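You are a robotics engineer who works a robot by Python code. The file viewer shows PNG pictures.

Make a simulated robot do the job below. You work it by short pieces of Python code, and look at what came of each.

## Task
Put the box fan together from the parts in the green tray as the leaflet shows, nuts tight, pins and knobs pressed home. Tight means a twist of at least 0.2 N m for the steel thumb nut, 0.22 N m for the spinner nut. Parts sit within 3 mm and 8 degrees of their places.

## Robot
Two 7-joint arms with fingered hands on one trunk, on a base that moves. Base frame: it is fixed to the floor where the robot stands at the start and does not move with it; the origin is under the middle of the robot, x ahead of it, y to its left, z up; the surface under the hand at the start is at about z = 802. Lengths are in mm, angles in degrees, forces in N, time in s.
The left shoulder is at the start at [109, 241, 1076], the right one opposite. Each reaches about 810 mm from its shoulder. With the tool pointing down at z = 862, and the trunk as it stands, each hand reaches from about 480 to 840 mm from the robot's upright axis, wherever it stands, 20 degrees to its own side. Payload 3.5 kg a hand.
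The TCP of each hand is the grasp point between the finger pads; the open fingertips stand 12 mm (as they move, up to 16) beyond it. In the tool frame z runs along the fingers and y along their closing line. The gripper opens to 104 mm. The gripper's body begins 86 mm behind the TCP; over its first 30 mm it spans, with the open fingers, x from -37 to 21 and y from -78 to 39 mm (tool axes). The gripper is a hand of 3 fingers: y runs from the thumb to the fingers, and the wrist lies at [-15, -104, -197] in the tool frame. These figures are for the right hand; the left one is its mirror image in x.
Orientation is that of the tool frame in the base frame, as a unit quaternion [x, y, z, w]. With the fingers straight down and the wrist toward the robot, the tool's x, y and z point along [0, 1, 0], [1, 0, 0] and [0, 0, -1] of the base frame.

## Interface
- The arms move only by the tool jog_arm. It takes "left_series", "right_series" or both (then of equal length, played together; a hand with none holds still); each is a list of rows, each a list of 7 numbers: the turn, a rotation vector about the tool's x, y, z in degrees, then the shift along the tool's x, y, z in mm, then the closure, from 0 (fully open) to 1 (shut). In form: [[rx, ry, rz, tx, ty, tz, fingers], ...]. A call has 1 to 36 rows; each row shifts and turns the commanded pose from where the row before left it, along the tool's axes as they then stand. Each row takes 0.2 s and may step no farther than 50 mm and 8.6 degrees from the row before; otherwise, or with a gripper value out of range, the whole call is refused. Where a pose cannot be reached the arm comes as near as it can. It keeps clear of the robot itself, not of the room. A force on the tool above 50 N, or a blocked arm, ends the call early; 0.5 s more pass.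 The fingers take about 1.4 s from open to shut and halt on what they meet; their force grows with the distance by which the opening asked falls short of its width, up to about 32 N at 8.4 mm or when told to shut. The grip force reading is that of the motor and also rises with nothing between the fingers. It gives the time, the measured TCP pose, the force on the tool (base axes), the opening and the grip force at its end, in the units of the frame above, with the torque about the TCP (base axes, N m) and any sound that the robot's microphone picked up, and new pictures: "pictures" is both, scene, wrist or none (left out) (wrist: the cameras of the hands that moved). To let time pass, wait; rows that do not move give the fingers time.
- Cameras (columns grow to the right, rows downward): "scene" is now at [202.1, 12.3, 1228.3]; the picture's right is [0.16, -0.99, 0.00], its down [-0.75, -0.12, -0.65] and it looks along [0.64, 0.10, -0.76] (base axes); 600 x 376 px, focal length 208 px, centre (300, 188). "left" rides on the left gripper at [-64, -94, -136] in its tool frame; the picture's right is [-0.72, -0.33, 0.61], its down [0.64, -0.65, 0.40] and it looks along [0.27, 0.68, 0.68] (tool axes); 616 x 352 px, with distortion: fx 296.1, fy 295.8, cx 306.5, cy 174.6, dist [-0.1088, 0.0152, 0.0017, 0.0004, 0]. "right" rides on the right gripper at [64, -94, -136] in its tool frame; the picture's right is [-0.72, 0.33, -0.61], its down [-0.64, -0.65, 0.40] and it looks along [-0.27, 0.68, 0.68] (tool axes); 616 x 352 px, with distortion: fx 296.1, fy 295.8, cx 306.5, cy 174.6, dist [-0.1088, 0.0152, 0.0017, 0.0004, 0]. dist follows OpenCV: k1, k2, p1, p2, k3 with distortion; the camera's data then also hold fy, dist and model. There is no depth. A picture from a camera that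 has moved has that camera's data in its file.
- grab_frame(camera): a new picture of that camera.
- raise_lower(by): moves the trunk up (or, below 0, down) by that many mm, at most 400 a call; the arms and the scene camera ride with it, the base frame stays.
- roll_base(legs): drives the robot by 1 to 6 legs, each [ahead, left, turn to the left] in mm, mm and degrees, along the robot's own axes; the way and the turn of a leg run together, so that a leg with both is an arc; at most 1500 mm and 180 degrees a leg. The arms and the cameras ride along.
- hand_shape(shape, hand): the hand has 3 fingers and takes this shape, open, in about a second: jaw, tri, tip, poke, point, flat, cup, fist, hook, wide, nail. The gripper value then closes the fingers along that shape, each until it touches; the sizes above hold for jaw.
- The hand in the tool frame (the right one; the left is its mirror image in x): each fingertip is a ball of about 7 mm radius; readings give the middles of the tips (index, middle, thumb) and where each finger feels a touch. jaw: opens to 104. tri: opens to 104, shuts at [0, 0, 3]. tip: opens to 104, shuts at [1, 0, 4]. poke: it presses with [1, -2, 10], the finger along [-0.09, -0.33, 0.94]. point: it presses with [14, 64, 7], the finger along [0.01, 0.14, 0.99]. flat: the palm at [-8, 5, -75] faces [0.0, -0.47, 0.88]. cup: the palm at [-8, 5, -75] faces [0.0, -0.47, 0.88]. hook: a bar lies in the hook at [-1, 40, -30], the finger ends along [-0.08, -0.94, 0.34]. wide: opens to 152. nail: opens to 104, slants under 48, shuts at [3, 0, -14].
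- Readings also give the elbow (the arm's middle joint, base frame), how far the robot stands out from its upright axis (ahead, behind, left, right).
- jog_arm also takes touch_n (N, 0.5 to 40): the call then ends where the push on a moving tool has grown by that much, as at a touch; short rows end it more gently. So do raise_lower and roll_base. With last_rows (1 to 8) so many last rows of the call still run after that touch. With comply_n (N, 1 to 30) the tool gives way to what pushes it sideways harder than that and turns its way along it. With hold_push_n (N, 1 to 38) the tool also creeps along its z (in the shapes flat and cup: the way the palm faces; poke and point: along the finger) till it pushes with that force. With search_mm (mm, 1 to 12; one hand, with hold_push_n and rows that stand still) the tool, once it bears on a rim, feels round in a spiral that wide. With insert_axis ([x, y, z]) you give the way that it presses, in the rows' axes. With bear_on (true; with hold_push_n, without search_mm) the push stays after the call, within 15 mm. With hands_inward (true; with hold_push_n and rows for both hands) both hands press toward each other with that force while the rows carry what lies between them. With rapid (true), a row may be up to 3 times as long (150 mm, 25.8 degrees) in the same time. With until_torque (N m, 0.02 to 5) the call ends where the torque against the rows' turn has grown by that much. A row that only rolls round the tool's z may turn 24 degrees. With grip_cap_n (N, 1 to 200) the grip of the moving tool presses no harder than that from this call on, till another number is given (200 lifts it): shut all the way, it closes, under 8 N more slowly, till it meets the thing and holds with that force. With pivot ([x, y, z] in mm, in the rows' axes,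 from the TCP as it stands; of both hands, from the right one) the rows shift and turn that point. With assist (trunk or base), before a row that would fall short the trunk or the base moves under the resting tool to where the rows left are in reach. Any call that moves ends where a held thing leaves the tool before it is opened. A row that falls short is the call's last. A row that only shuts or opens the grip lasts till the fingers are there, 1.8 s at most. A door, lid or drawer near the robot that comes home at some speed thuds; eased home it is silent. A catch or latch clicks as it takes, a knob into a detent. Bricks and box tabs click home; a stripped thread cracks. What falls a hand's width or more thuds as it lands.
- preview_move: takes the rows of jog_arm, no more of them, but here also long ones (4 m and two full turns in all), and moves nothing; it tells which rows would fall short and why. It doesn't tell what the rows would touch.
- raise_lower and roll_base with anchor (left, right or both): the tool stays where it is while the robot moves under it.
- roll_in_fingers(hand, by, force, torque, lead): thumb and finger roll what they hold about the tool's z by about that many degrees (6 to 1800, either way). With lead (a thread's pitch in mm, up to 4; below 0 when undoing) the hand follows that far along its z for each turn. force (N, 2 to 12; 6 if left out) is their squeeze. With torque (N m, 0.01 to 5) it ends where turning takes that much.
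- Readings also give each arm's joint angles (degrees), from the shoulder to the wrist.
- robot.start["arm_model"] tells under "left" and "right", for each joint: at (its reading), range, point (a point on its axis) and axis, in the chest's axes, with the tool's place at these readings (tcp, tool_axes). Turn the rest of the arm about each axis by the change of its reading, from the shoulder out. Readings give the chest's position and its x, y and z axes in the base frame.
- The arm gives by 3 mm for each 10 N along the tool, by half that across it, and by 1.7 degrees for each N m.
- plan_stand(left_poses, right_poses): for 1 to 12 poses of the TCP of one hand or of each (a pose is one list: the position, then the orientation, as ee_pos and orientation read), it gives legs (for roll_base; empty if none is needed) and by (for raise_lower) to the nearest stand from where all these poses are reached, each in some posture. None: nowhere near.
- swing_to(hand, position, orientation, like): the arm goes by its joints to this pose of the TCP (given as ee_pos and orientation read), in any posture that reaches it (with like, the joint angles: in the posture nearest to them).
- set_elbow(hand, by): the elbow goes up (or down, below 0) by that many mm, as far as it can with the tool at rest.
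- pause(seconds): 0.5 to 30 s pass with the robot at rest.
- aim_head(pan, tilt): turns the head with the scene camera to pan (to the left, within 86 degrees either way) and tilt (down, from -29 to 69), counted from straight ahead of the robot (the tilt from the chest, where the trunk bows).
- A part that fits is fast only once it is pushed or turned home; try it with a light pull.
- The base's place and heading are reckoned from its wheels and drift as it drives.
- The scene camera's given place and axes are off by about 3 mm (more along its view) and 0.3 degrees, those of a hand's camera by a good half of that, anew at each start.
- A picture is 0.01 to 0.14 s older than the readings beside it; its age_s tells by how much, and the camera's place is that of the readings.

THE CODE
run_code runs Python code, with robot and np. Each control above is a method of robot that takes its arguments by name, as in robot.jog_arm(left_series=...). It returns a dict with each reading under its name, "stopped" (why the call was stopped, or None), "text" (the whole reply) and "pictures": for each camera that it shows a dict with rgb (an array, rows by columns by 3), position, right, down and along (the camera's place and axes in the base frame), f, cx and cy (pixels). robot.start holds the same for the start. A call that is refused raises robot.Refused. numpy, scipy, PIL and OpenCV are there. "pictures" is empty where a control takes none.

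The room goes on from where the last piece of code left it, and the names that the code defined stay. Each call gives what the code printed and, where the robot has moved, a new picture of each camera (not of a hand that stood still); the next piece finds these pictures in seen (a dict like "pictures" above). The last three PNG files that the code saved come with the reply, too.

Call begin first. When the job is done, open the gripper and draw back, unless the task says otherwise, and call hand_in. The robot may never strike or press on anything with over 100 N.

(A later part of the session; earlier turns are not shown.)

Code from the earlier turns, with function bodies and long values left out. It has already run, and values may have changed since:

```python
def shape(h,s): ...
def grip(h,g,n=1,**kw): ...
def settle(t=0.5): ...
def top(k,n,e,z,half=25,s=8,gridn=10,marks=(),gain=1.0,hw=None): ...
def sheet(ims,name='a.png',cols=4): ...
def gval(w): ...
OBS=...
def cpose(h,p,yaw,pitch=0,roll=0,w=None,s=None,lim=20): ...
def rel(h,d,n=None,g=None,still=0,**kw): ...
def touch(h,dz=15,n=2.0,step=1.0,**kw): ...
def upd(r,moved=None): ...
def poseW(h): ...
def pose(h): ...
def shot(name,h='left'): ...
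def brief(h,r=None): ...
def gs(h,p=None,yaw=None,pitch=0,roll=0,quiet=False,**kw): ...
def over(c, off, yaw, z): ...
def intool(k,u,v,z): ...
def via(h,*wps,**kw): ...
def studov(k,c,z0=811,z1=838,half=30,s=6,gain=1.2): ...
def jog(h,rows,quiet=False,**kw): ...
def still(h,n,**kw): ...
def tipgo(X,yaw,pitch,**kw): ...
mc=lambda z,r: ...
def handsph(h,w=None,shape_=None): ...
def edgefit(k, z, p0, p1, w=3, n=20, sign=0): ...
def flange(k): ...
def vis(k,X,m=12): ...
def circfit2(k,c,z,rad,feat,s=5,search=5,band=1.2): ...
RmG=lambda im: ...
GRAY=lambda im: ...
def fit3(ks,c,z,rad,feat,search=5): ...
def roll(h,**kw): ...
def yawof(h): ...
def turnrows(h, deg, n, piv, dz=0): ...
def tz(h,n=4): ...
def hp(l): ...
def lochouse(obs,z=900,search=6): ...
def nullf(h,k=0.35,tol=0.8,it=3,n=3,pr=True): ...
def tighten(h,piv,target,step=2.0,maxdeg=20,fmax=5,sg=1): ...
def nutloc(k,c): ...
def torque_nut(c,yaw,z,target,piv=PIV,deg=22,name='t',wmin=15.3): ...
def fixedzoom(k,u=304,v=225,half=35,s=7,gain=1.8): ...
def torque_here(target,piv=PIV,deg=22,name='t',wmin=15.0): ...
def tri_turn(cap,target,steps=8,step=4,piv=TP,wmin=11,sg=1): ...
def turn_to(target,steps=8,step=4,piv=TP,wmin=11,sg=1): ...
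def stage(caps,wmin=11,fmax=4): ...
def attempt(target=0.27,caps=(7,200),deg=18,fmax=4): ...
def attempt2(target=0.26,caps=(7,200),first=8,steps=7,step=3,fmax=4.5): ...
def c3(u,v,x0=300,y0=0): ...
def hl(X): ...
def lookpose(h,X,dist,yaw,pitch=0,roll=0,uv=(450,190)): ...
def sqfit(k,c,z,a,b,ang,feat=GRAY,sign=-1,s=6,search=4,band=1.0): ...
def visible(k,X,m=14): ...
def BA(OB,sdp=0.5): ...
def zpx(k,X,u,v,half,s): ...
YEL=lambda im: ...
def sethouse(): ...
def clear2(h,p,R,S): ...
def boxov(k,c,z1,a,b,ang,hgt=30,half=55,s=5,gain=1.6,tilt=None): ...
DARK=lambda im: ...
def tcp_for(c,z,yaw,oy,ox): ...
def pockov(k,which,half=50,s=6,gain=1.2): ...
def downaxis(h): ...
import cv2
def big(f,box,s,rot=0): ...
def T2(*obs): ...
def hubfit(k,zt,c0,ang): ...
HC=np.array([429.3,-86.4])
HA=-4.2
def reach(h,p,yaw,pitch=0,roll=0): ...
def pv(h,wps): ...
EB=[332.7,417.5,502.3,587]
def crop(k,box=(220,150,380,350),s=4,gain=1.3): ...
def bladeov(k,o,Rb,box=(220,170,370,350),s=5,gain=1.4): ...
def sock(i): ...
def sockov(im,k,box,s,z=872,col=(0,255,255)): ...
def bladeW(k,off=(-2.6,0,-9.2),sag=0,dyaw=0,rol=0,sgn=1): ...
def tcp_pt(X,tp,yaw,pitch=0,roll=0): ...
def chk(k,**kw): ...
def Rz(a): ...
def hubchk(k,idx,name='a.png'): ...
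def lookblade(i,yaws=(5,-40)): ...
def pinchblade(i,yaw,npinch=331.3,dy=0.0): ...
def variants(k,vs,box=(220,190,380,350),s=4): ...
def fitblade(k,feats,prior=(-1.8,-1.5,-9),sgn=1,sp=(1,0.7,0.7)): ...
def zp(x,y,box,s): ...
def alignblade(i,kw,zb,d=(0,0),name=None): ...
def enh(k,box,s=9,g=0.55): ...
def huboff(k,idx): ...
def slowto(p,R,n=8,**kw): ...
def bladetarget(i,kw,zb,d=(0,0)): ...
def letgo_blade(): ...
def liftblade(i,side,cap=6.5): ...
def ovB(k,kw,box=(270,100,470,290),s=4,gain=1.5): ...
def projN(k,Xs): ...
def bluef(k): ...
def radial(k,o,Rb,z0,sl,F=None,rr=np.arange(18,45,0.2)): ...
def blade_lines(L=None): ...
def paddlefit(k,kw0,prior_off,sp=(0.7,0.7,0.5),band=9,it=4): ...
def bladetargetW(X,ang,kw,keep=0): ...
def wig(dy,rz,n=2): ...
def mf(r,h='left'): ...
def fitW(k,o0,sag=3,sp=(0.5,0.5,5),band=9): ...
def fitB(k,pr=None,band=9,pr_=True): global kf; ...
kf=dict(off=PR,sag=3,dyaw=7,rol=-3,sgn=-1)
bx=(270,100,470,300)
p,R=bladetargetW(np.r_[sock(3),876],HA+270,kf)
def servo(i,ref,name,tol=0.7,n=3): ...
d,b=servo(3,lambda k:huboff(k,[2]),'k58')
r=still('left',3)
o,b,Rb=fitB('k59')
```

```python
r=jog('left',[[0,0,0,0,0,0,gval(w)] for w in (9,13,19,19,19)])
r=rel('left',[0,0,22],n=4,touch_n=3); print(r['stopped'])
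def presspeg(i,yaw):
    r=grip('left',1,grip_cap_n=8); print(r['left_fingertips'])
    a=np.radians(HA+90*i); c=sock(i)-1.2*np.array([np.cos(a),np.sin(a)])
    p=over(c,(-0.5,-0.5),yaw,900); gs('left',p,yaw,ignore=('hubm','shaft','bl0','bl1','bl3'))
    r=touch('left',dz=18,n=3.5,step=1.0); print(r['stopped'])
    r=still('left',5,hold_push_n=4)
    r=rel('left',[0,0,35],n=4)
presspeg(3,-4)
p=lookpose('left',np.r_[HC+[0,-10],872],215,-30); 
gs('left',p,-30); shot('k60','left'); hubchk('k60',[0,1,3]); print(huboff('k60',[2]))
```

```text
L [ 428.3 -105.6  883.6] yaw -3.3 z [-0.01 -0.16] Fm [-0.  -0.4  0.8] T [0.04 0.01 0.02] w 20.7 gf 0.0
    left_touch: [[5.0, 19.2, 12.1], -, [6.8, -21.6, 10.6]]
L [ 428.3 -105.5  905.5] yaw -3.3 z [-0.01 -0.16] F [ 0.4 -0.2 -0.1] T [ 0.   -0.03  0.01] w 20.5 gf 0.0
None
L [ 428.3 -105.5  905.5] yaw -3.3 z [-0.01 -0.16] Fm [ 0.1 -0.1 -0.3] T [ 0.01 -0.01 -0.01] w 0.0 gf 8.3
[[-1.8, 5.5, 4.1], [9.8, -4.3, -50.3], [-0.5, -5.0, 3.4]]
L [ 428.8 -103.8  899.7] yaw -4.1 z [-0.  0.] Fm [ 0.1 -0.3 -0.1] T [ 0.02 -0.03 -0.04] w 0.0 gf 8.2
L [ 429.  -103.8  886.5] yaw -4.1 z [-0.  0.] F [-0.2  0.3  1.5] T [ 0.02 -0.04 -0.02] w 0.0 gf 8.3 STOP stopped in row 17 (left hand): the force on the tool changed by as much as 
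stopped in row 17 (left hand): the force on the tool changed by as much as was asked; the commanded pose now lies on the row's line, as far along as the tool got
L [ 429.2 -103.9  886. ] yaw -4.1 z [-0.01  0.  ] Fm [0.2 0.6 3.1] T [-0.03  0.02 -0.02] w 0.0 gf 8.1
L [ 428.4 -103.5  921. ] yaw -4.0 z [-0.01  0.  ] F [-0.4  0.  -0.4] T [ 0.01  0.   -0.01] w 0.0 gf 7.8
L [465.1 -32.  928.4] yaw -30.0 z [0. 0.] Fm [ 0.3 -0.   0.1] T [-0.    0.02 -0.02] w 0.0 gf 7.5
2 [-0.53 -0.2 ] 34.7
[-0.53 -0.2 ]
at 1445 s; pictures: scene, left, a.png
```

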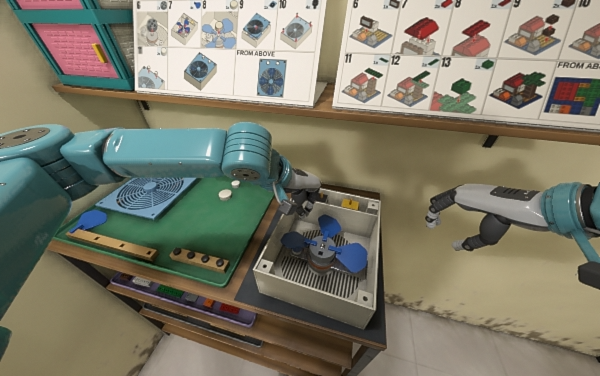

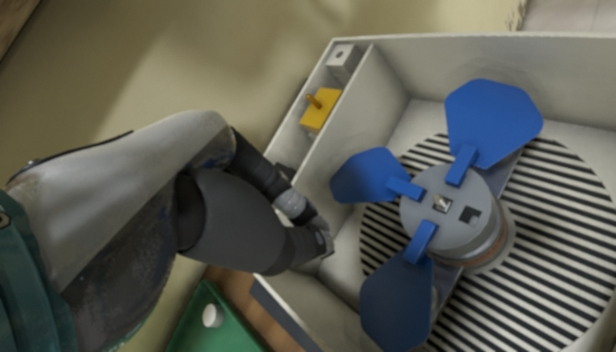

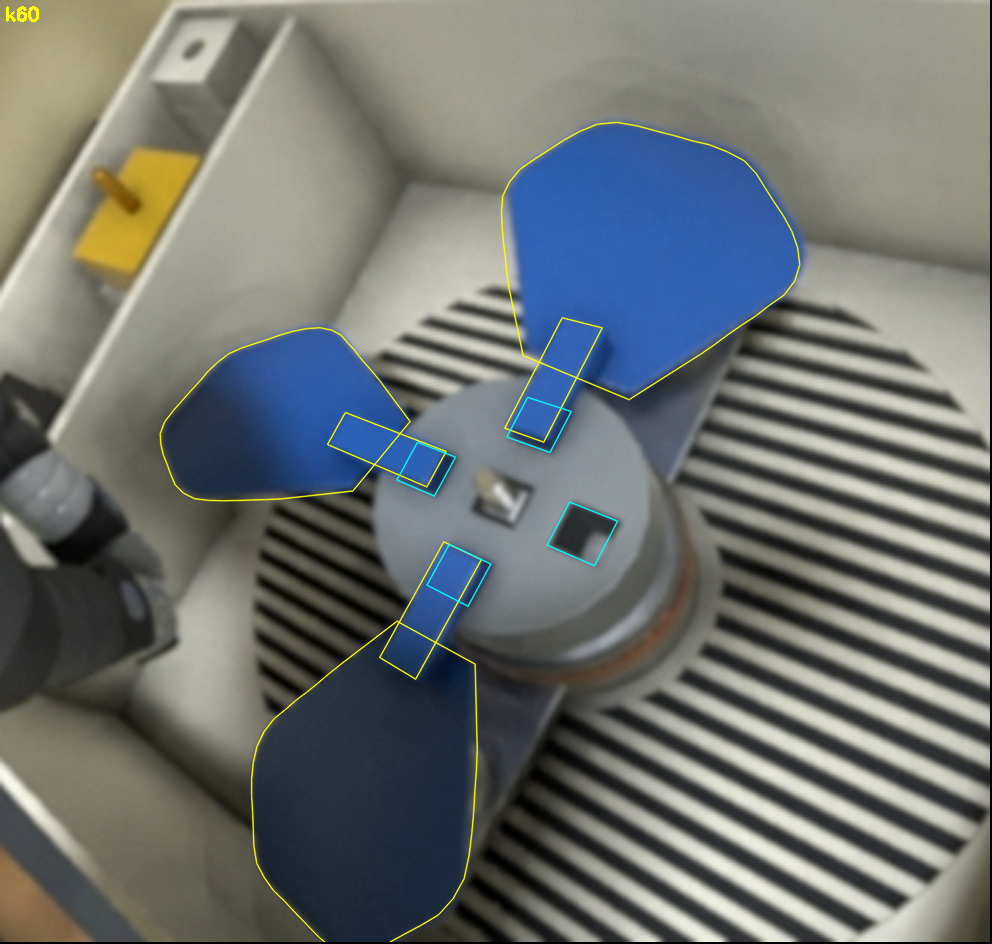

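```python
OBS['bl3']=('h',(-33,-99,850),(32,-14,878))
via('left',([460,100,945],-10,0,0),([370,480,920],45,0,0))
shape('left','nail'); grip('left',gval(15),grip_cap_n=5)
EB[3]=588.7
p=lookpose('left',np.array([345,EB[3],828.]),200,75); print(p)
gs('left',p,75); shot('kb30','left')
mk=[(325.3,EB[3]+4.65),(325.3,EB[3]-4.65),(354.3,EB[3]+4.65),(354.3,EB[3]-4.65)]
sheet([top(k,345,EB[3],828.2,half=30,s=9,gain=1.4,marks=mk) for k in ('kb30','kb21','k48')],'a.png',3)
```

```text
L [373.  479.3 919.5] yaw 44.9 z [-0.01  0.  ] Fm [0.1 0.4 0.2] T [-0.01 -0.05  0.01] w 0.0 gf 8.1
L [373.  479.3 919.5] yaw 44.9 z [-0.01  0.  ] Fm [ 0.1  0.  -0.1] T [-0.01 -0.01  0.  ] w 17.5 gf 0.0
[276.21 613.31 871.23]
L [275.  612.2 873.5] yaw 74.6 z [-0.01  0.  ] Fm [ 2.2 -5.6 -0.2] T [ 0.19  0.09 -0.19] w 15.8 gf 0.0
    left_touch: [[0.4, 54.1, -38.6], -, -]
at 1456 s; pictures: scene, left, a.png
```

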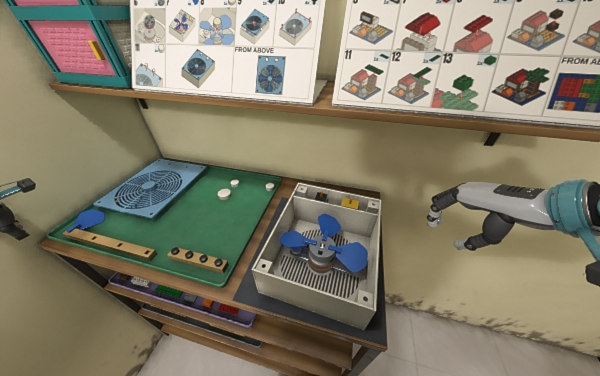

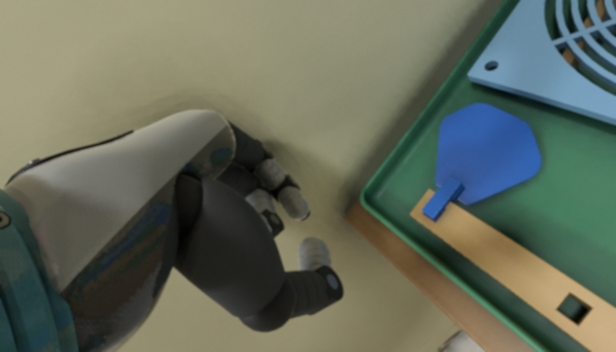

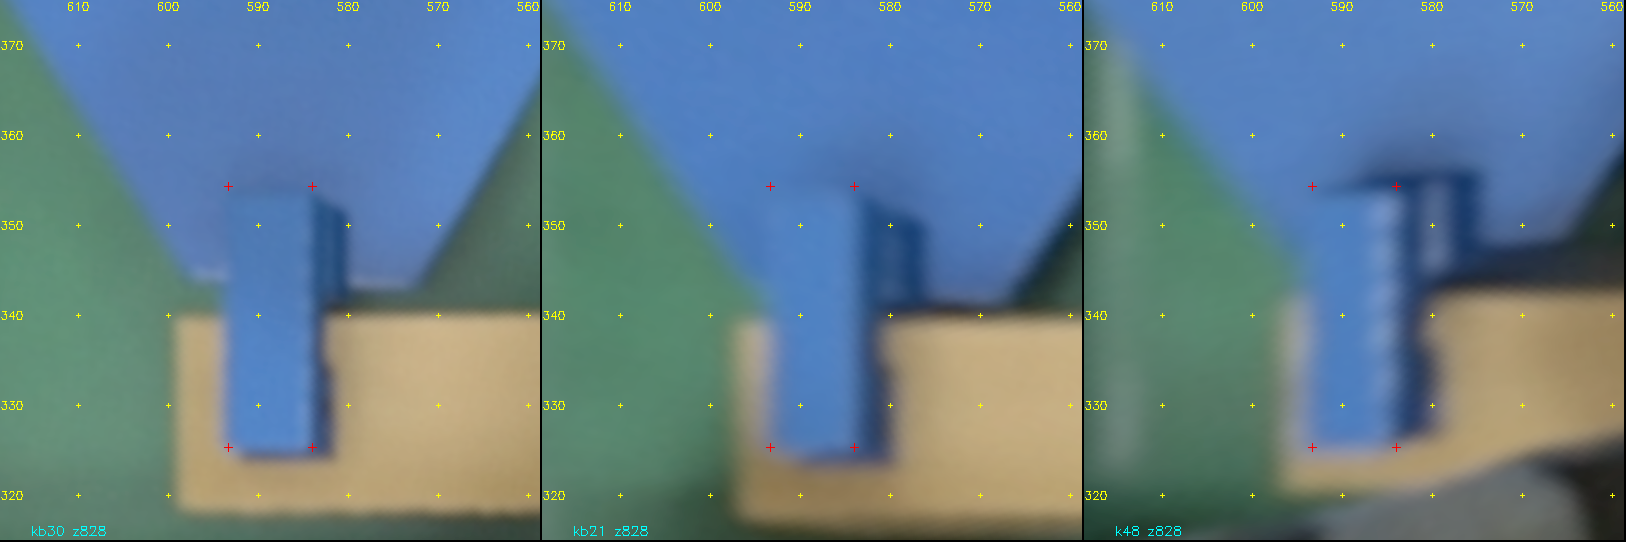

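```python
r=rel('left',[0,-25,0],n=3,still=2)
OBS['lwall']=('b',(-500,664,0),(900,900,2000))
print(cpose('left',[333,589.5,816],90,w=15,s='nail'),cpose('left',[333,589.5,836],90,w=22,s='tip'))
def pinchblade(i,yaw,npinch=331.3,dy=0.0,w=17):
    r=grip('left',gval(w),grip_cap_n=5)
    p=over([npinch,EB[i]],(-2.2,-0.3+dy),yaw,860)
    gs('left',p,yaw,quiet=True)
    p[2]=826; gs('left',p+[0,0,6],yaw,ignore=('rack','pad%d'%i),quiet=True); gs('left',p,yaw,ignore=('rack','pad%d'%i))
    shot('pb%da'%i,'left')
    r=touch('left',dz=13,n=1.5,step=0.8)
    if not r['stopped'] or poseW('left')[0][2]>818.5: raise RuntimeError('odd touch')
    r=still('left',3,hold_push_n=2)
    r=jog('left',[[0,0,0,0,0,0,1]]*5,grip_cap_n=5,hold_push_n=1.5)
    r=still('left',3); shot('pb%db'%i,'left')
    sheet([crop(k,(220,170,420,350),4) for k in ('pb%da'%i,'pb%db'%i)],'a.png',2)
    return r
gs('left',[330,585,872],88,quiet=True)
r=pinchblade(3,90,npinch=334,dy=0.0,w=15)
```

```text
L [274.6 587.8 872.5] yaw 75.1 z [-0. -0.] Fm [ 0.2 -0.3 -0.4] T [0.01 0.03 0.  ] w 17.5 gf 0.0
{'rack': -2.0, 'pad3': 1.6} {'rack': 1.0, 'pad3': 4.6}
L [329.4 585.2 872.3] yaw 87.9 z [0. 0.] Fm [ 0.1 -0.  -0.5] T [-0.01  0.01  0.  ] w 17.5 gf 0.1
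L [332.  588.9 825.8] yaw 90.0 z [ 0. -0.] Fm [ 0.2  0.2 -0.5] T [0. 0. 0.] w 17.5 gf 0.2
L [331.7 588.6 816.2] yaw 90.0 z [ 0. -0.] F [-0.2  1.2  0.3] T [-0.04  0.04 -0.02] w 16.9 gf 0.1 STOP stopped in row 14 (left hand): the force on the tool changed by as much as 
L [331.8 588.6 815.7] yaw 90.0 z [ 0. -0.] Fm [0.2 0.4 1.3] T [ 0.02  0.01 -0.02] w 17.0 gf 0.1
    left_touch: [[-6.3, 12.6, -7.2], -, -]
L [331.4 588.5 815.4] yaw 90.0 z [ 0. -0.] Fm [-0.   2.2  2. ] T [-0.03 -0.05 -0.02] w 6.6 gf 4.1
    left_touch: [[-1.1, 6.2, -7.9], -, [-1.3, -4.3, -11.3]]
L [331.4 588.5 815.4] yaw 90.2 z [ 0. -0.] Fm [-0.4  3.1  2.8] T [-0.02 -0.03  0.01] w 6.6 gf 5.3
    left_touch: [[-1.8, 6.2, -9.0], -, [-2.6, -5.2, -11.5]]
at 1469 s; pictures: scene, left, a.png
```

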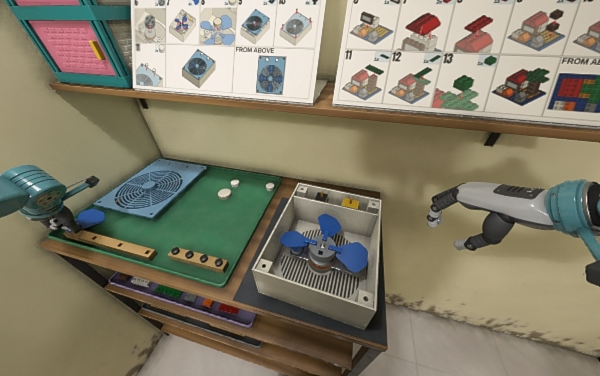

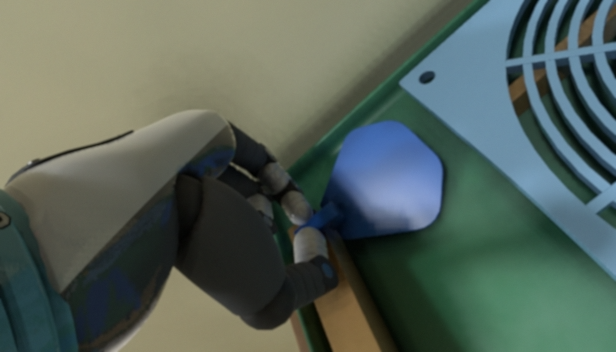

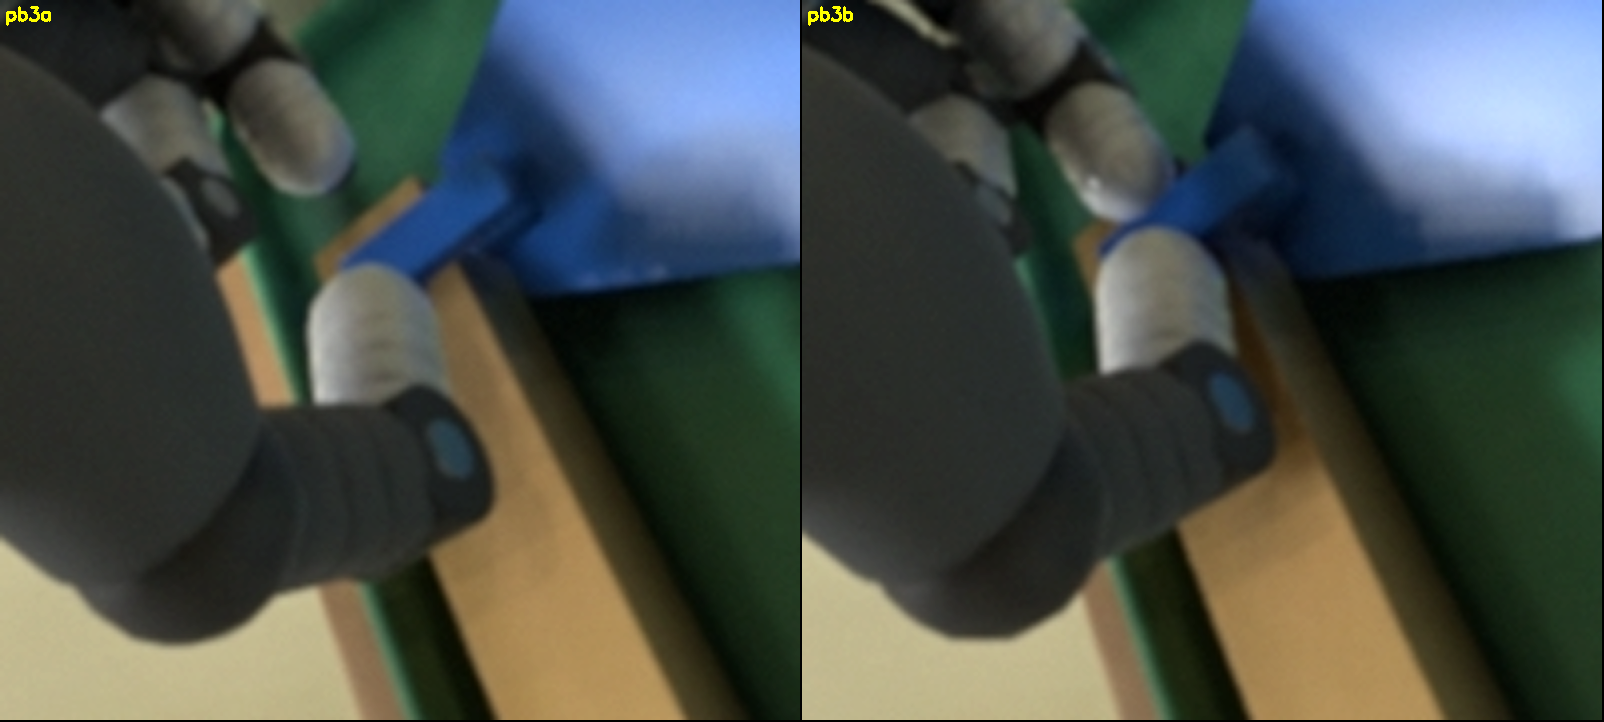

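```python
r=rel('left',[0,1.8,0.4],n=2,still=2)
r=rel('left',[0,0,3],n=3,still=2)
r=grip('left',1,grip_cap_n=6); r=still('left',1)
p=poseW('left')[0]
r=rel('left',[0.8,0,826.3-p[2]],n=6,still=3)
r=jog('left',[[0,0,0,0,0,0,gval(w)] for w in (9,13,18,18,18)])
shot('k61','left')
k6=fitW('k61',[330.3,588.4,835.5],sp=(0.4,0.4,5))
r=rel('left',[0,0,40],n=5)
shape('left','tip'); r=grip('left',gval(20),grip_cap_n=5)
p=over([332.8,588.4],(0,-0.5),90,850)
gs('left',p,90,ignore=('pad3',)); shot('k62','left')
k7=fitW('k62',[330.3,588.4,835.5],sp=(0.4,0.4,5))
sheet([ovB('k61',k6,s=4),ovB('k62',k7,box=(270,110,470,300),s=4)],'a.png',2)
```

```text
L [331.1 590.2 816. ] yaw 90.0 z [ 0. -0.] Fm [-1.6 -0.5  2.4] T [ 0.   -0.01  0.04] w 6.7 gf 4.2
    left_touch: [[-1.0, 4.1, -9.3], -, [-1.1, -6.0, -9.9]]
L [331.2 590.3 818.6] yaw 90.0 z [ 0. -0.] Fm [-0.1  0.3 -0.2] T [ 0.01 -0.02  0.03] w 5.9 gf 4.7
    left_touch: [[-0.5, 3.8, -8.6], -, [-0.5, -5.6, -9.0]]
L [331.3 590.3 818.5] yaw 90.0 z [ 0. -0.] Fm [ 0.3  1.1 -0.1] T [-0.05 -0.01  0.02] w 5.0 gf 6.0
    left_touch: [[0.3, 3.4, -7.7], -, [-0.2, -7.0, -8.1]]
L [331.3 590.3 818.5] yaw 90.0 z [ 0. -0.] Fm [0.7 1.2 0.4] T [-0.01  0.01 -0.01] w 5.1 gf 5.8
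    left_touch: [[0.3, 4.0, -7.5], -, [0.3, -6.6, -8.1]]
L [332.1 590.  826. ] yaw 90.0 z [ 0. -0.] Fm [ 0.2 -0.4 -0.3] T [-0.02  0.01  0.  ] w 4.7 gf 5.8
    left_touch: [[1.3, 3.3, -7.2], -, [0.6, -6.8, -7.4]]
L [332.1 590.  826. ] yaw 90.0 z [ 0. -0.] Fm [-0.  -0.3  0. ] T [-0.02  0.01  0.  ] w 19.4 gf 0.0
k61 [ 1.9  -1.97 -7.28  0.52 -0.77  7.39] rms px 0.62 39
top [330.08 588.2  833.03] bottom [329.93 590.93 811.7 ] padmin 808.0 up [ 0.01 -0.13  0.99] yaw -0.7
L [332.1 590.3 866. ] yaw 90.0 z [ 0. -0.] F [-1.2 -0.3  0.7] T [-0.04  0.04  0.  ] w 19.4 gf 0.1
L [332.1 590.3 866. ] yaw 90.0 z [ 0. -0.] Fm [0.  0.2 0.1] T [-0.01 -0.05  0.02] w 22.2 gf 0.0
L [332.6 588.7 850.2] yaw 90.0 z [ 0. -0.] Fm [-0.3 -0.4 -0.3] T [-0.02 -0.   -0.02] w 22.5 gf 0.1
k62 [ 1.97 -0.68 15.61  0.65 -0.42  3.16] rms px 0.64 39
top [330.07 588.2  834.3 ] bottom [329.89 589.36 812.83] padmin 811.4 up [ 0.01 -0.05  1.  ] yaw -0.3
at 1482 s; pictures: scene, left, a.png
```

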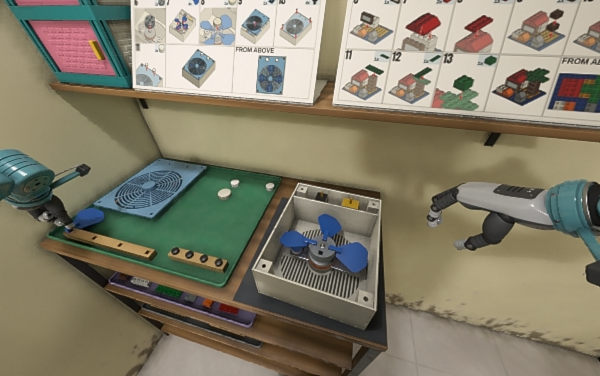

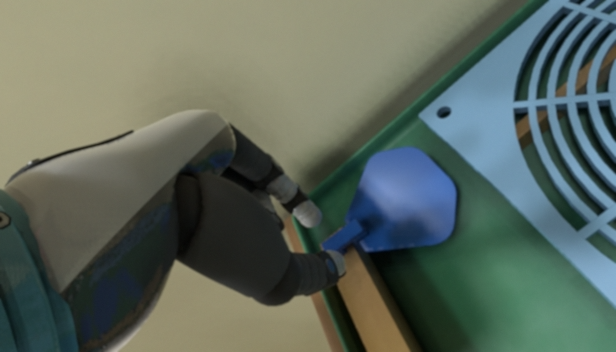

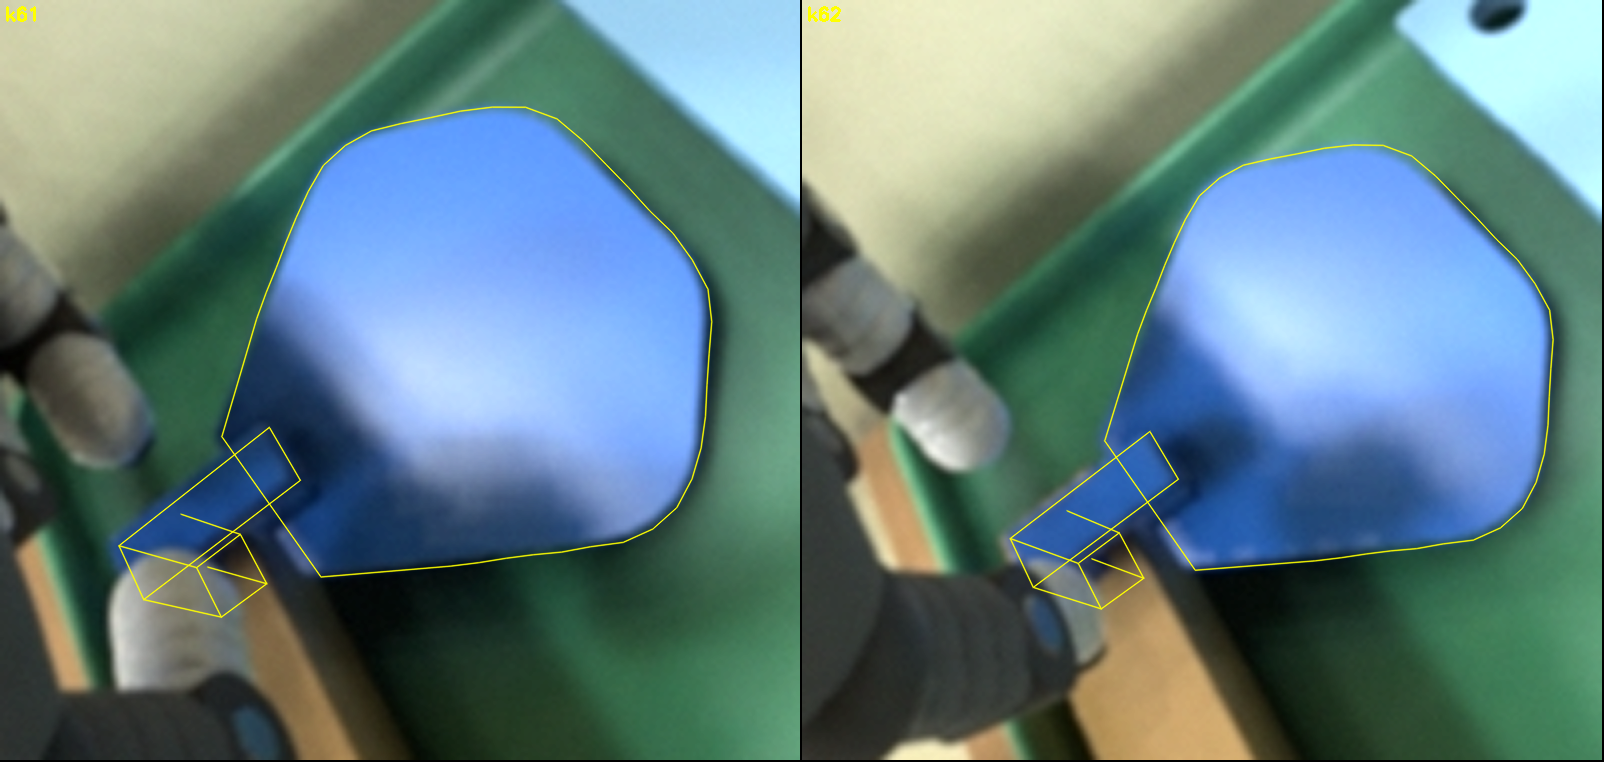

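```python
p=over([332.6,588.4],(0,-0.7),90,835.4); gs('left',p,90,ignore=('pad3','rack'),touch_n=1.5)
r=grip('left',1,grip_cap_n=5); r=still('left',2)
r=grip('left',1,grip_cap_n=12); r=still('left',2)
shot('k63','left'); kf=fitW('k63',[330.2,588.3,835.2],sp=(0.5,0.5,0.7)); PR=tuple(kf['off'])
if r['left_grip_width']>3:
    r=rel('left',[0,0,6.5],n=6,still=2); o,b,Rb=fitB('k64')
    if kf['sag']<8:
        r=rel('left',[0,0,8],n=5,still=2); o,b,Rb=fitB('k64')
sheet([ovB('k64',kf,s=4)],'a.png',2)
```

```text
L [332.8 589.  835.7] yaw 90.0 z [-0.01  0.01] Fm [ 0.1  0.2 -0.1] T [0.05 0.03 0.02] w 22.5 gf 0.1
L [332.8 589.  835.7] yaw 90.0 z [-0.    0.01] Fm [0.3 0.5 0.2] T [-0.    0.02 -0.01] w 4.1 gf 4.9
    left_touch: [[-0.9, 3.8, 4.2], -, [0.6, -5.7, 2.5]]
L [332.8 589.  835.7] yaw 90.0 z [-0.    0.01] Fm [ 0.1  0.6 -0. ] T [ 0.01 -0.02  0.06] w 4.4 gf 4.8
    left_touch: [[-1.0, 3.8, 4.6], -, [0.4, -5.5, 2.8]]
L [332.8 589.  835.8] yaw 90.0 z [-0.01  0.01] Fm [-0.3  0.5 -0.2] T [0.04 0.02 0.03] w 4.7 gf 11.8
    left_touch: [[-2.0, 3.7, 3.9], -, [0.5, -6.2, 2.7]]
L [332.8 589.  835.8] yaw 90.2 z [-0.01  0.01] Fm [-1.   1.  -0.1] T [ 0.   -0.01  0.  ] w 4.4 gf 11.9
    left_touch: [[-0.6, 4.1, 4.1], -, [-0.5, -5.8, 3.8]]
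k63 [ 2.62 -1.31  1.13  0.75 -1.22  0.9 ] rms px 0.71 39
top [330.1  587.77 834.96] bottom [329.66 588.27 813.47] padmin 812.3 up [ 0.02 -0.02  1.  ] yaw -1.0
L [332.7 589.2 842.3] yaw 90.0 z [-0.01  0.  ] Fm [-0.5  0.7 -1.1] T [ 0.   -0.01  0.01] w 4.5 gf 12.2
    left_touch: [[-0.8, 4.3, 3.9], -, [1.2, -6.7, 2.7]]
k64 [ 2.57 -1.81  1.23  2.22 -0.39  2.03] rms px 0.6 39 | bottom [328.9 588.  819.5] up [ 0.04 -0.04] yaw -0.3
L [332.6 588.9 849.9] yaw 90.0 z [-0.01  0.  ] Fm [ 0.6 -0.2  0.2] T [0.01 0.01 0.02] w 5.0 gf 12.0
    left_touch: [[-1.5, 4.6, 3.6], -, [-1.5, -5.9, 3.6]]
k64 [ 2.67 -1.85  1.21  3.01 -1.94  0.23] rms px 0.57 39 | bottom [328.5 587.4 827.3] up [ 0.06 -0.01] yaw -1.8
at 1490 s; pictures: scene, left, a.png
```

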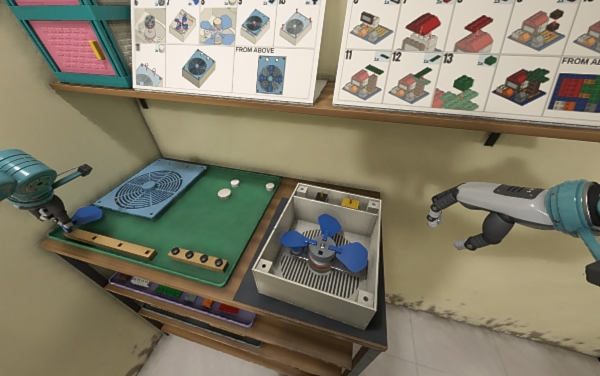

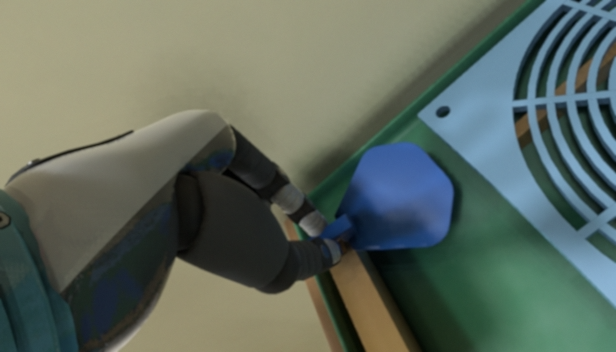

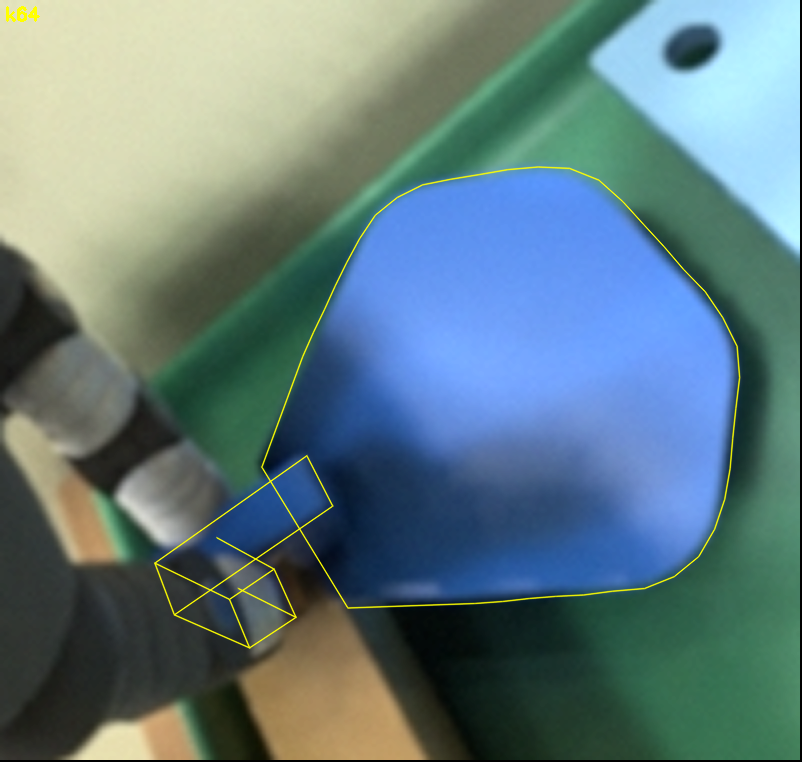

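```python
OBS.pop('pad3',None)
r=rel('left',[0,-10,50],n=4)
via('left',([350,450,950],60,0,0),([410,130,955],-15,0,0),([410,-80,952],-94,0,0))
o,b,Rb=fitB('k65'); d0=huboff('k65',[2])
sheet([sockov(ovB('k65',kf,box=(270,100,470,330),s=4),'k65',(270,100,470,330),4)],'a.png',2)
```

```text
L [332.3 578.9 900.1] yaw 90.0 z [-0.01  0.  ] F [-0.3 -0.   0.2] T [-0.03 -0.   -0.01] w 5.0 gf 11.9
    left_touch: [[-1.8, 4.0, 4.3], -, [-0.9, -5.8, 3.9]]
L [412.  -80.9 948.3] yaw -93.9 z [-0.  0.] Fm [ 0.3 -0.4 -0.5] T [-0.01  0.01  0.01] w 2.7 gf 11.4
    left_touch: [[-1.3, 4.1, 4.8], -, [-1.0, -5.3, 3.1]]
k65 [ 2.71 -1.36  1.13  5.23 -1.14 -0.77] rms px 0.62 33 | bottom [415.7 -78.2 925.3] up [-0.09 -0.01] yaw 174.9
2 [-1.03  0.3 ] 26.2
at 1499 s; pictures: scene, left, a.png
```

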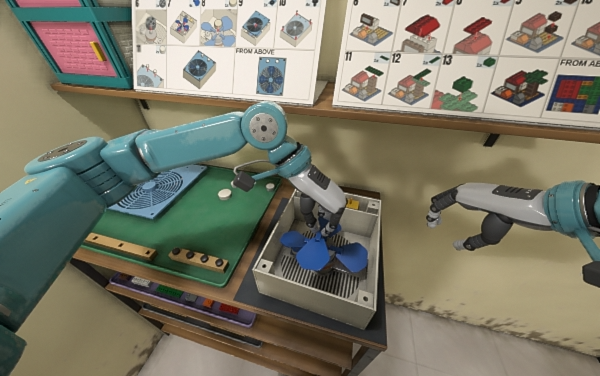

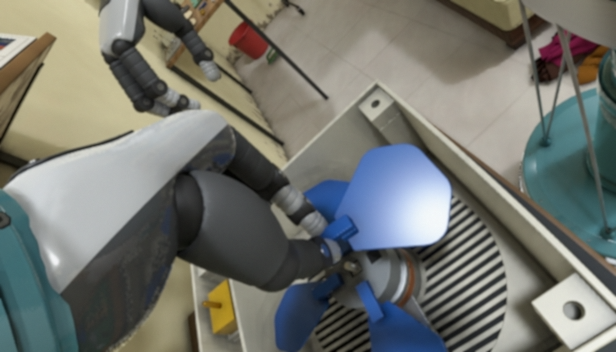

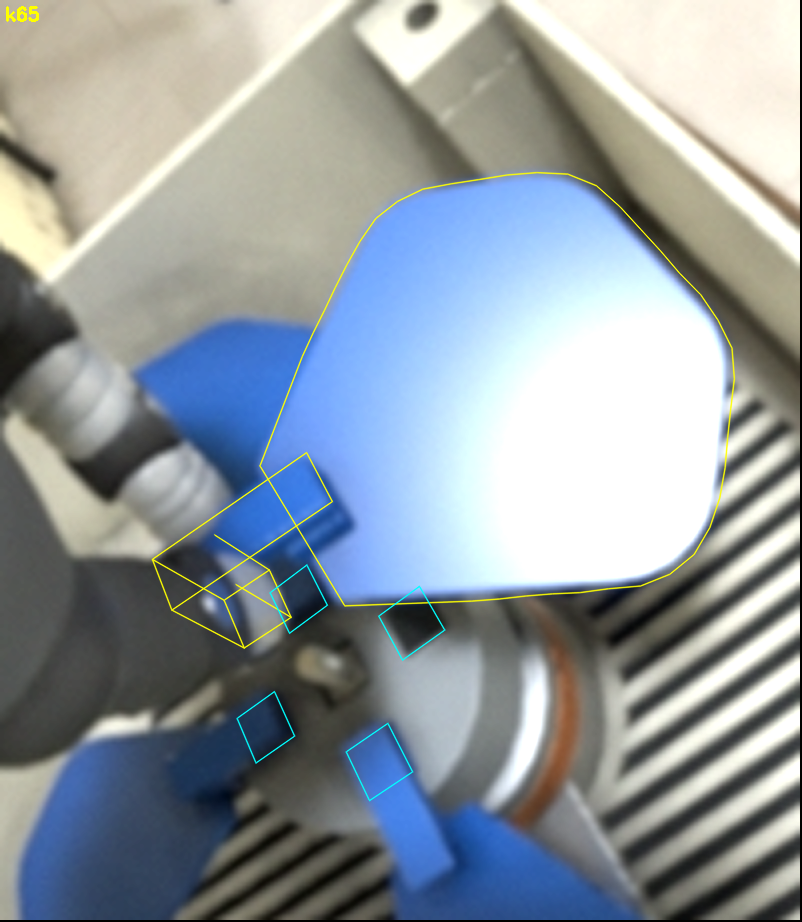

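```python
PR=(2.0,-1.2,1.0)
p,R=bladetargetW(np.r_[sock(2)+[-0.5,0.2],893],HA+180,kf)
gs('left',p,R=R)
o,b,Rb=fitB('k66'); d1=huboff('k66',[2])
p,R=bladetargetW(np.r_[sock(2)+[-0.5,0.2],876],HA+180,kf)
r=slowto(p,R,6); settle()
o,b,Rb=fitB('k67'); print('socket',sock(2))
bx=(270,100,470,330)
def allov(k):
    im=sockov(ovB(k,kf,box=bx,s=4,gain=1.2),k,bx,4)
    for i in (0,1,3):
        q=projN(k,np.r_[sock(i),876.2]+blade_lines()[0]@Rz(HA+90*i).T); q=((q-np.array(bx[:2])+0.5)*4-0.5)
        cv2.polylines(im,[np.round(q*8).astype(np.int32)],False,(255,0,0),1,cv2.LINE_AA,3)
    t=np.linspace(0,2*np.pi,60); q=projN(k,np.c_[HC[0]+30*np.cos(t),HC[1]+30*np.sin(t),872+0*t]); q=((q-np.array(bx[:2])+0.5)*4-0.5)
    cv2.polylines(im,[np.round(q*8).astype(np.int32)],False,(255,0,0),1,cv2.LINE_AA,3)
    return im
sheet([allov('k66'),allov('k67')],'a.png',2)
```

```text
L [407.3 -86.3 916.6] yaw -93.0 z [-0.09 -0.01] Fm [-0.2 -0.   0. ] T [0.02 0.02 0.03] w 2.7 gf 11.7
    left_touch: [[-2.0, 4.3, 3.7], -, [-0.5, -5.4, 3.0]]
k66 [ 2.22 -1.38  1.04  7.19 -1.03  1.11] rms px 0.78 38 | bottom [410.3 -85.4 893.6] up [-0.03  0.03] yaw 176.1
2 [-0.2  -0.53] 21.3
L [408.2 -85.2 901.8] yaw -93.5 z [-0.12  0.02] Fm [ 0.1  0.6 -0.2] T [-0.01  0.03 -0.02] w 2.7 gf 11.8
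    left_touch: [[-0.2, 4.4, 3.7], -, [-0.6, -6.4, 3.0]]
k67 [ 2.17 -1.35  1.08  6.54 -0.75 -1.42] rms px 0.88 38 | bottom [410.5 -83.  877.4] up [ 0.01 -0.04] yaw 175.6
socket [410.25 -85.  ]
at 1502 s; pictures: scene, left, a.png
```

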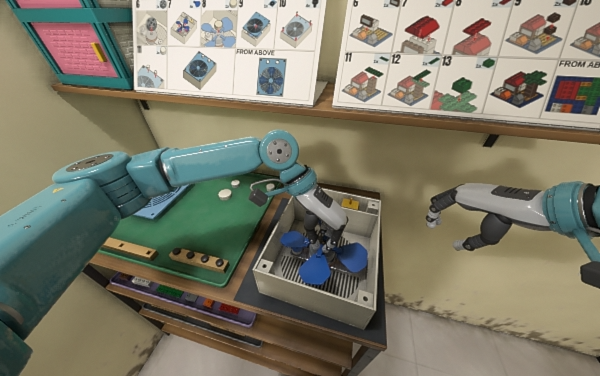

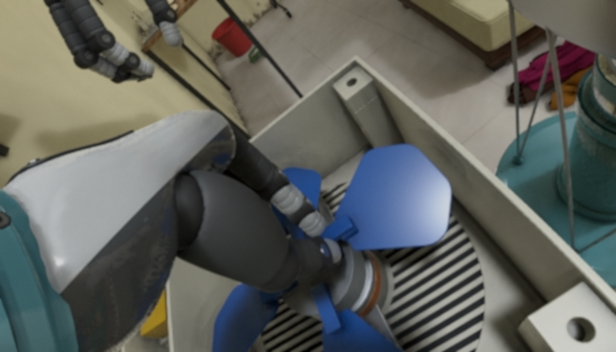

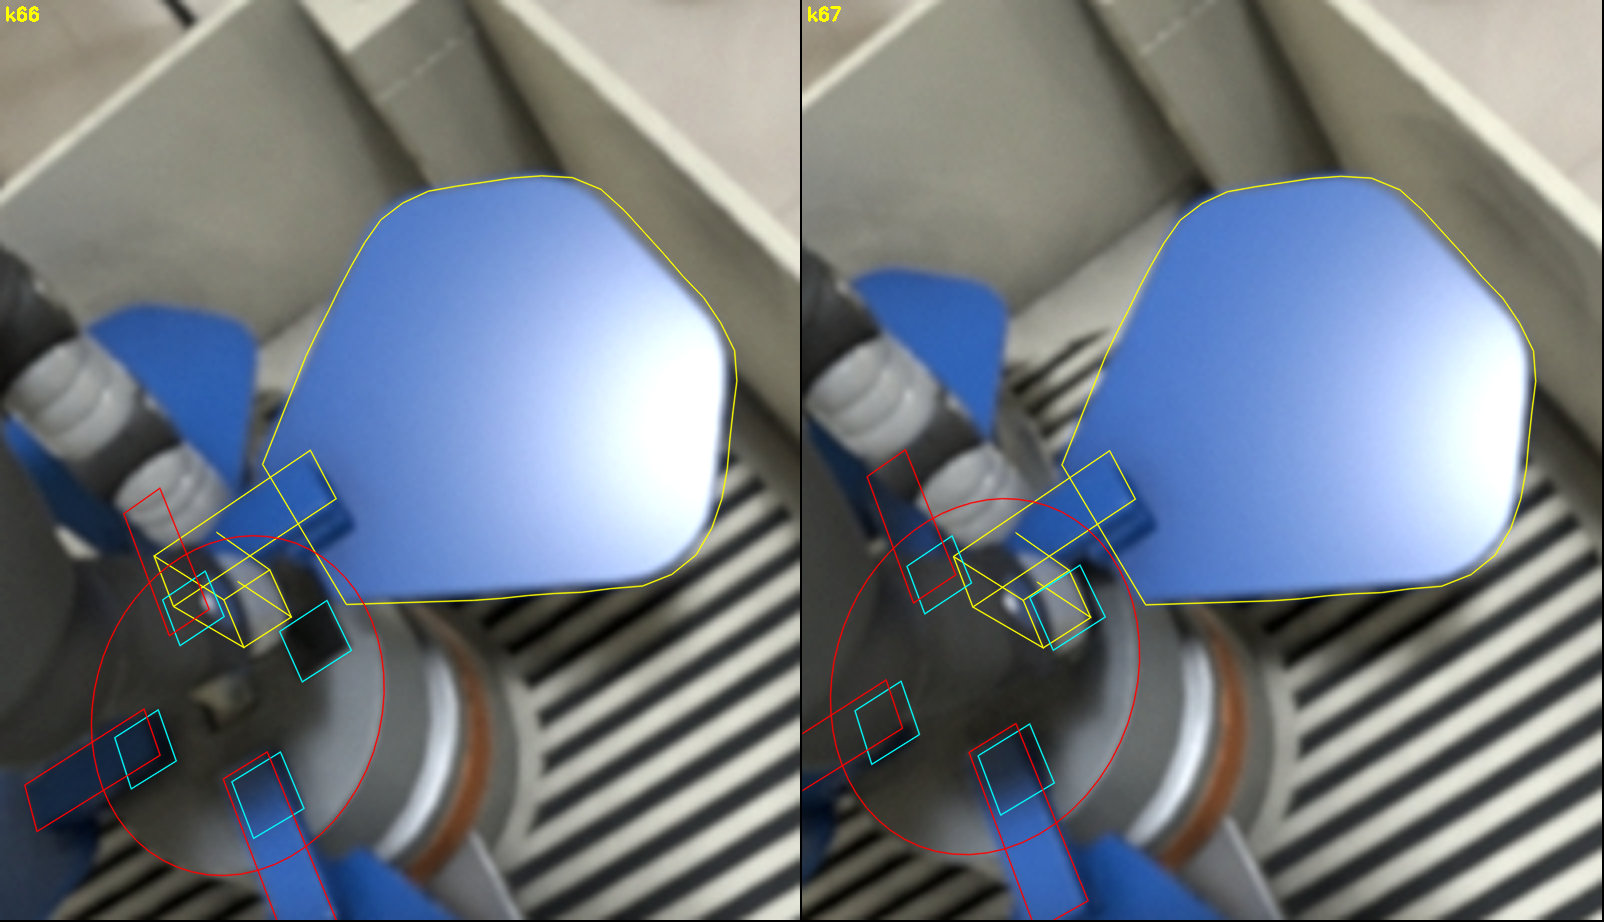

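```python
kf=dict(off=(2.1,-1.36,1.06),sag=6.9,dyaw=-0.9,rol=0.0,sgn=-1)
p,R=bladetargetW(np.r_[sock(2)+[-0.2,-0.3],875],HA+180,kf); print(p)
r=slowto(p,R,4); settle()
p1,R1=poseW('left'); print(p1-p)
d=p-p1
r=rel('left',[d[0]*0.7,d[1]*0.7,-7.5],n=10,touch_n=1.2); print(r['stopped']); r=still('left',2)
o,b,Rb=fitB('k68')
sheet([allov('k68')],'a.png',2)
```

```text
[408.02 -86.55 897.8 ]
L [407.7 -86.9 897.8] yaw -93.2 z [-0.13  0.01] Fm [-0.   0.2 -0.2] T [ 0.03  0.   -0.01] w 4.1 gf 12.0
    left_touch: [[0.2, 3.6, 3.4], -, [1.4, -5.9, 3.4]]
[-0.36 -0.37 -0.  ]
L [407.6 -86.5 890.4] yaw -93.2 z [-0.13  0.01] F [0.5 0.7 0. ] T [-0.03 -0.01  0.01] w 3.4 gf 12.0
    left_touch: [[-1.6, 3.6, 4.3], -, [-1.1, -5.6, 2.6]]
None
L [407.6 -86.5 890.4] yaw -93.1 z [-0.13  0.01] Fm [ 0.   0.4 -0.3] T [0.01 0.   0.01] w 3.4 gf 12.5
    left_touch: [[-0.5, 3.7, 3.8], -, [-0.3, -6.4, 3.1]]
k68 [ 2.04 -1.36  1.08  7.75 -3.32  0.56] rms px 0.91 38 | bottom [409.  -85.3 867.4] up [-0.    0.01] yaw 173.7
at 1507 s; pictures: scene, left, a.png
```

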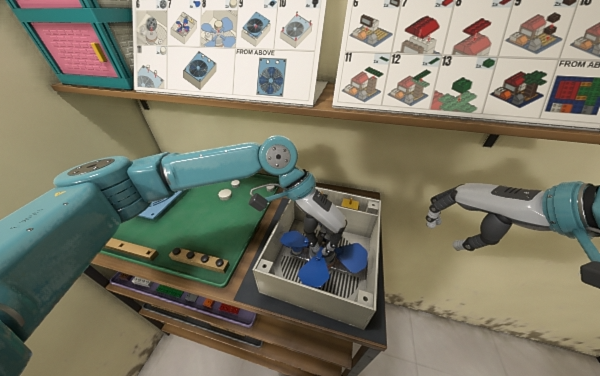

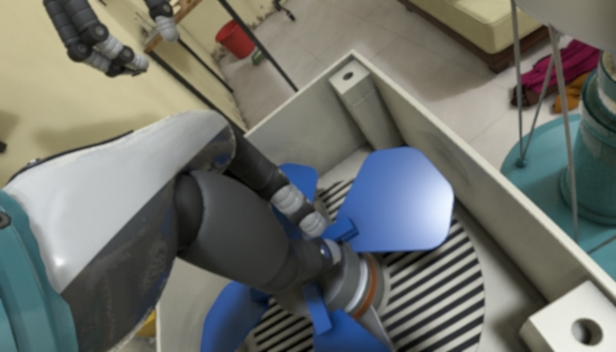

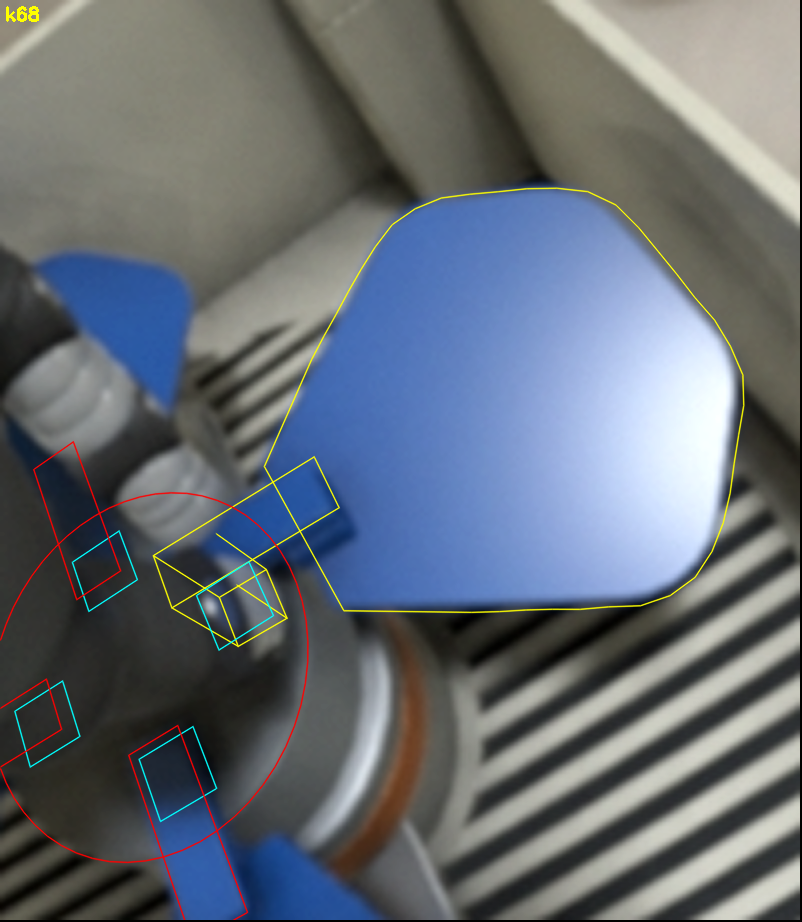

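```python
r=touch('left',dz=9,n=2.0,step=0.8); print(r['stopped']); r=still('left',2)
if poseW('left')[0][2]<886:
    r=jog('left',[[0,0,0,0,0,0,gval(w)] for w in (9,13,19,19,19)])
    r=rel('left',[0,0,22],n=4,touch_n=3); print(r['stopped'])
    presspeg(2,-94)
    OBS['bl2']=('h',(-99,-33,850),(-14,32,878))
    p=lookpose('left',np.r_[HC+[-5,0],872],225,-30); 
    gs('left',p,-30); shot('k69','left'); hubchk('k69',[0,1,2,3])
```

```text
L [407.1 -86.5 883.5] yaw -93.2 z [-0.13  0.01] F [ 0.2 -0.8  0.8] T [ 0.03 -0.01  0.  ] w 3.4 gf 12.3 STOP stopped in row 12 (left hand): the force on the tool changed by as much as 
    left_touch: [[-1.2, 4.1, 4.1], -, [-0.5, -6.4, 3.2]]
stopped in row 12 (left hand): the force on the tool changed by as much as was asked; the commanded pose now lies on the row's line, as far along as the tool got
L [407.1 -86.5 883.5] yaw -93.2 z [-0.13  0.01] Fm [0.6 0.2 0.9] T [ 0.   -0.02  0.  ] w 3.4 gf 11.8
    left_touch: [[-0.8, 3.9, 3.8], -, [-1.6, -6.3, 2.9]]
L [407.1 -86.5 883.5] yaw -93.2 z [-0.13  0.01] Fm [ 0.  -0.1  0.5] T [0.06 0.01 0.04] w 20.8 gf 0.0
    left_touch: [-, -, [5.3, -19.7, 12.0]]
L [407.5 -86.6 905.9] yaw -93.2 z [-0.13  0.01] F [-0.1 -0.7  0.2] T [0.03 0.01 0.02] w 20.9 gf 0.2
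None
L [407.5 -86.6 905.9] yaw -93.2 z [-0.13  0.01] Fm [ 0.1 -0.  -0.2] T [-0.    0.01 -0.01] w 0.0 gf 8.5
[[-1.7, 2.4, 4.2], [8.2, -2.6, -50.0], [-0.5, -7.1, 3.1]]
L [411.8 -85.8 900.1] yaw -94.1 z [-0.  0.] Fm [-0.2  0.1 -0.2] T [ 0.01  0.   -0.02] w 0.0 gf 8.6
L [412.  -86.1 886.6] yaw -94.1 z [-0.  0.] F [ 0.7 -0.4  1.7] T [-0.02 -0.02  0.01] w 0.0 gf 7.7 STOP stopped in row 17 (left hand): the force on the tool changed by as much as 
stopped in row 17 (left hand): the force on the tool changed by as much as was asked; the commanded pose now lies on the row's line, as far along as the tool got
L [412.3 -86.3 887.5] yaw -94.1 z [-0.  0.] Fm [0.6 0.2 2.9] T [ 0.02 -0.02  0.  ] w 0.0 gf 8.2
L [411.4 -86.7 921.5] yaw -94.1 z [-0.    0.01] F [-1.5 -0.2  0.1] T [ 0.   -0.01  0.01] w 0.0 gf 8.1
L [456.6 -20.2 937.3] yaw -30.1 z [ 0.   -0.01] Fm [-0.2 -0.2  0.3] T [-0.    0.01  0.02] w 0.0 gf 8.0
at 1526 s; pictures: scene, left, a.png
```

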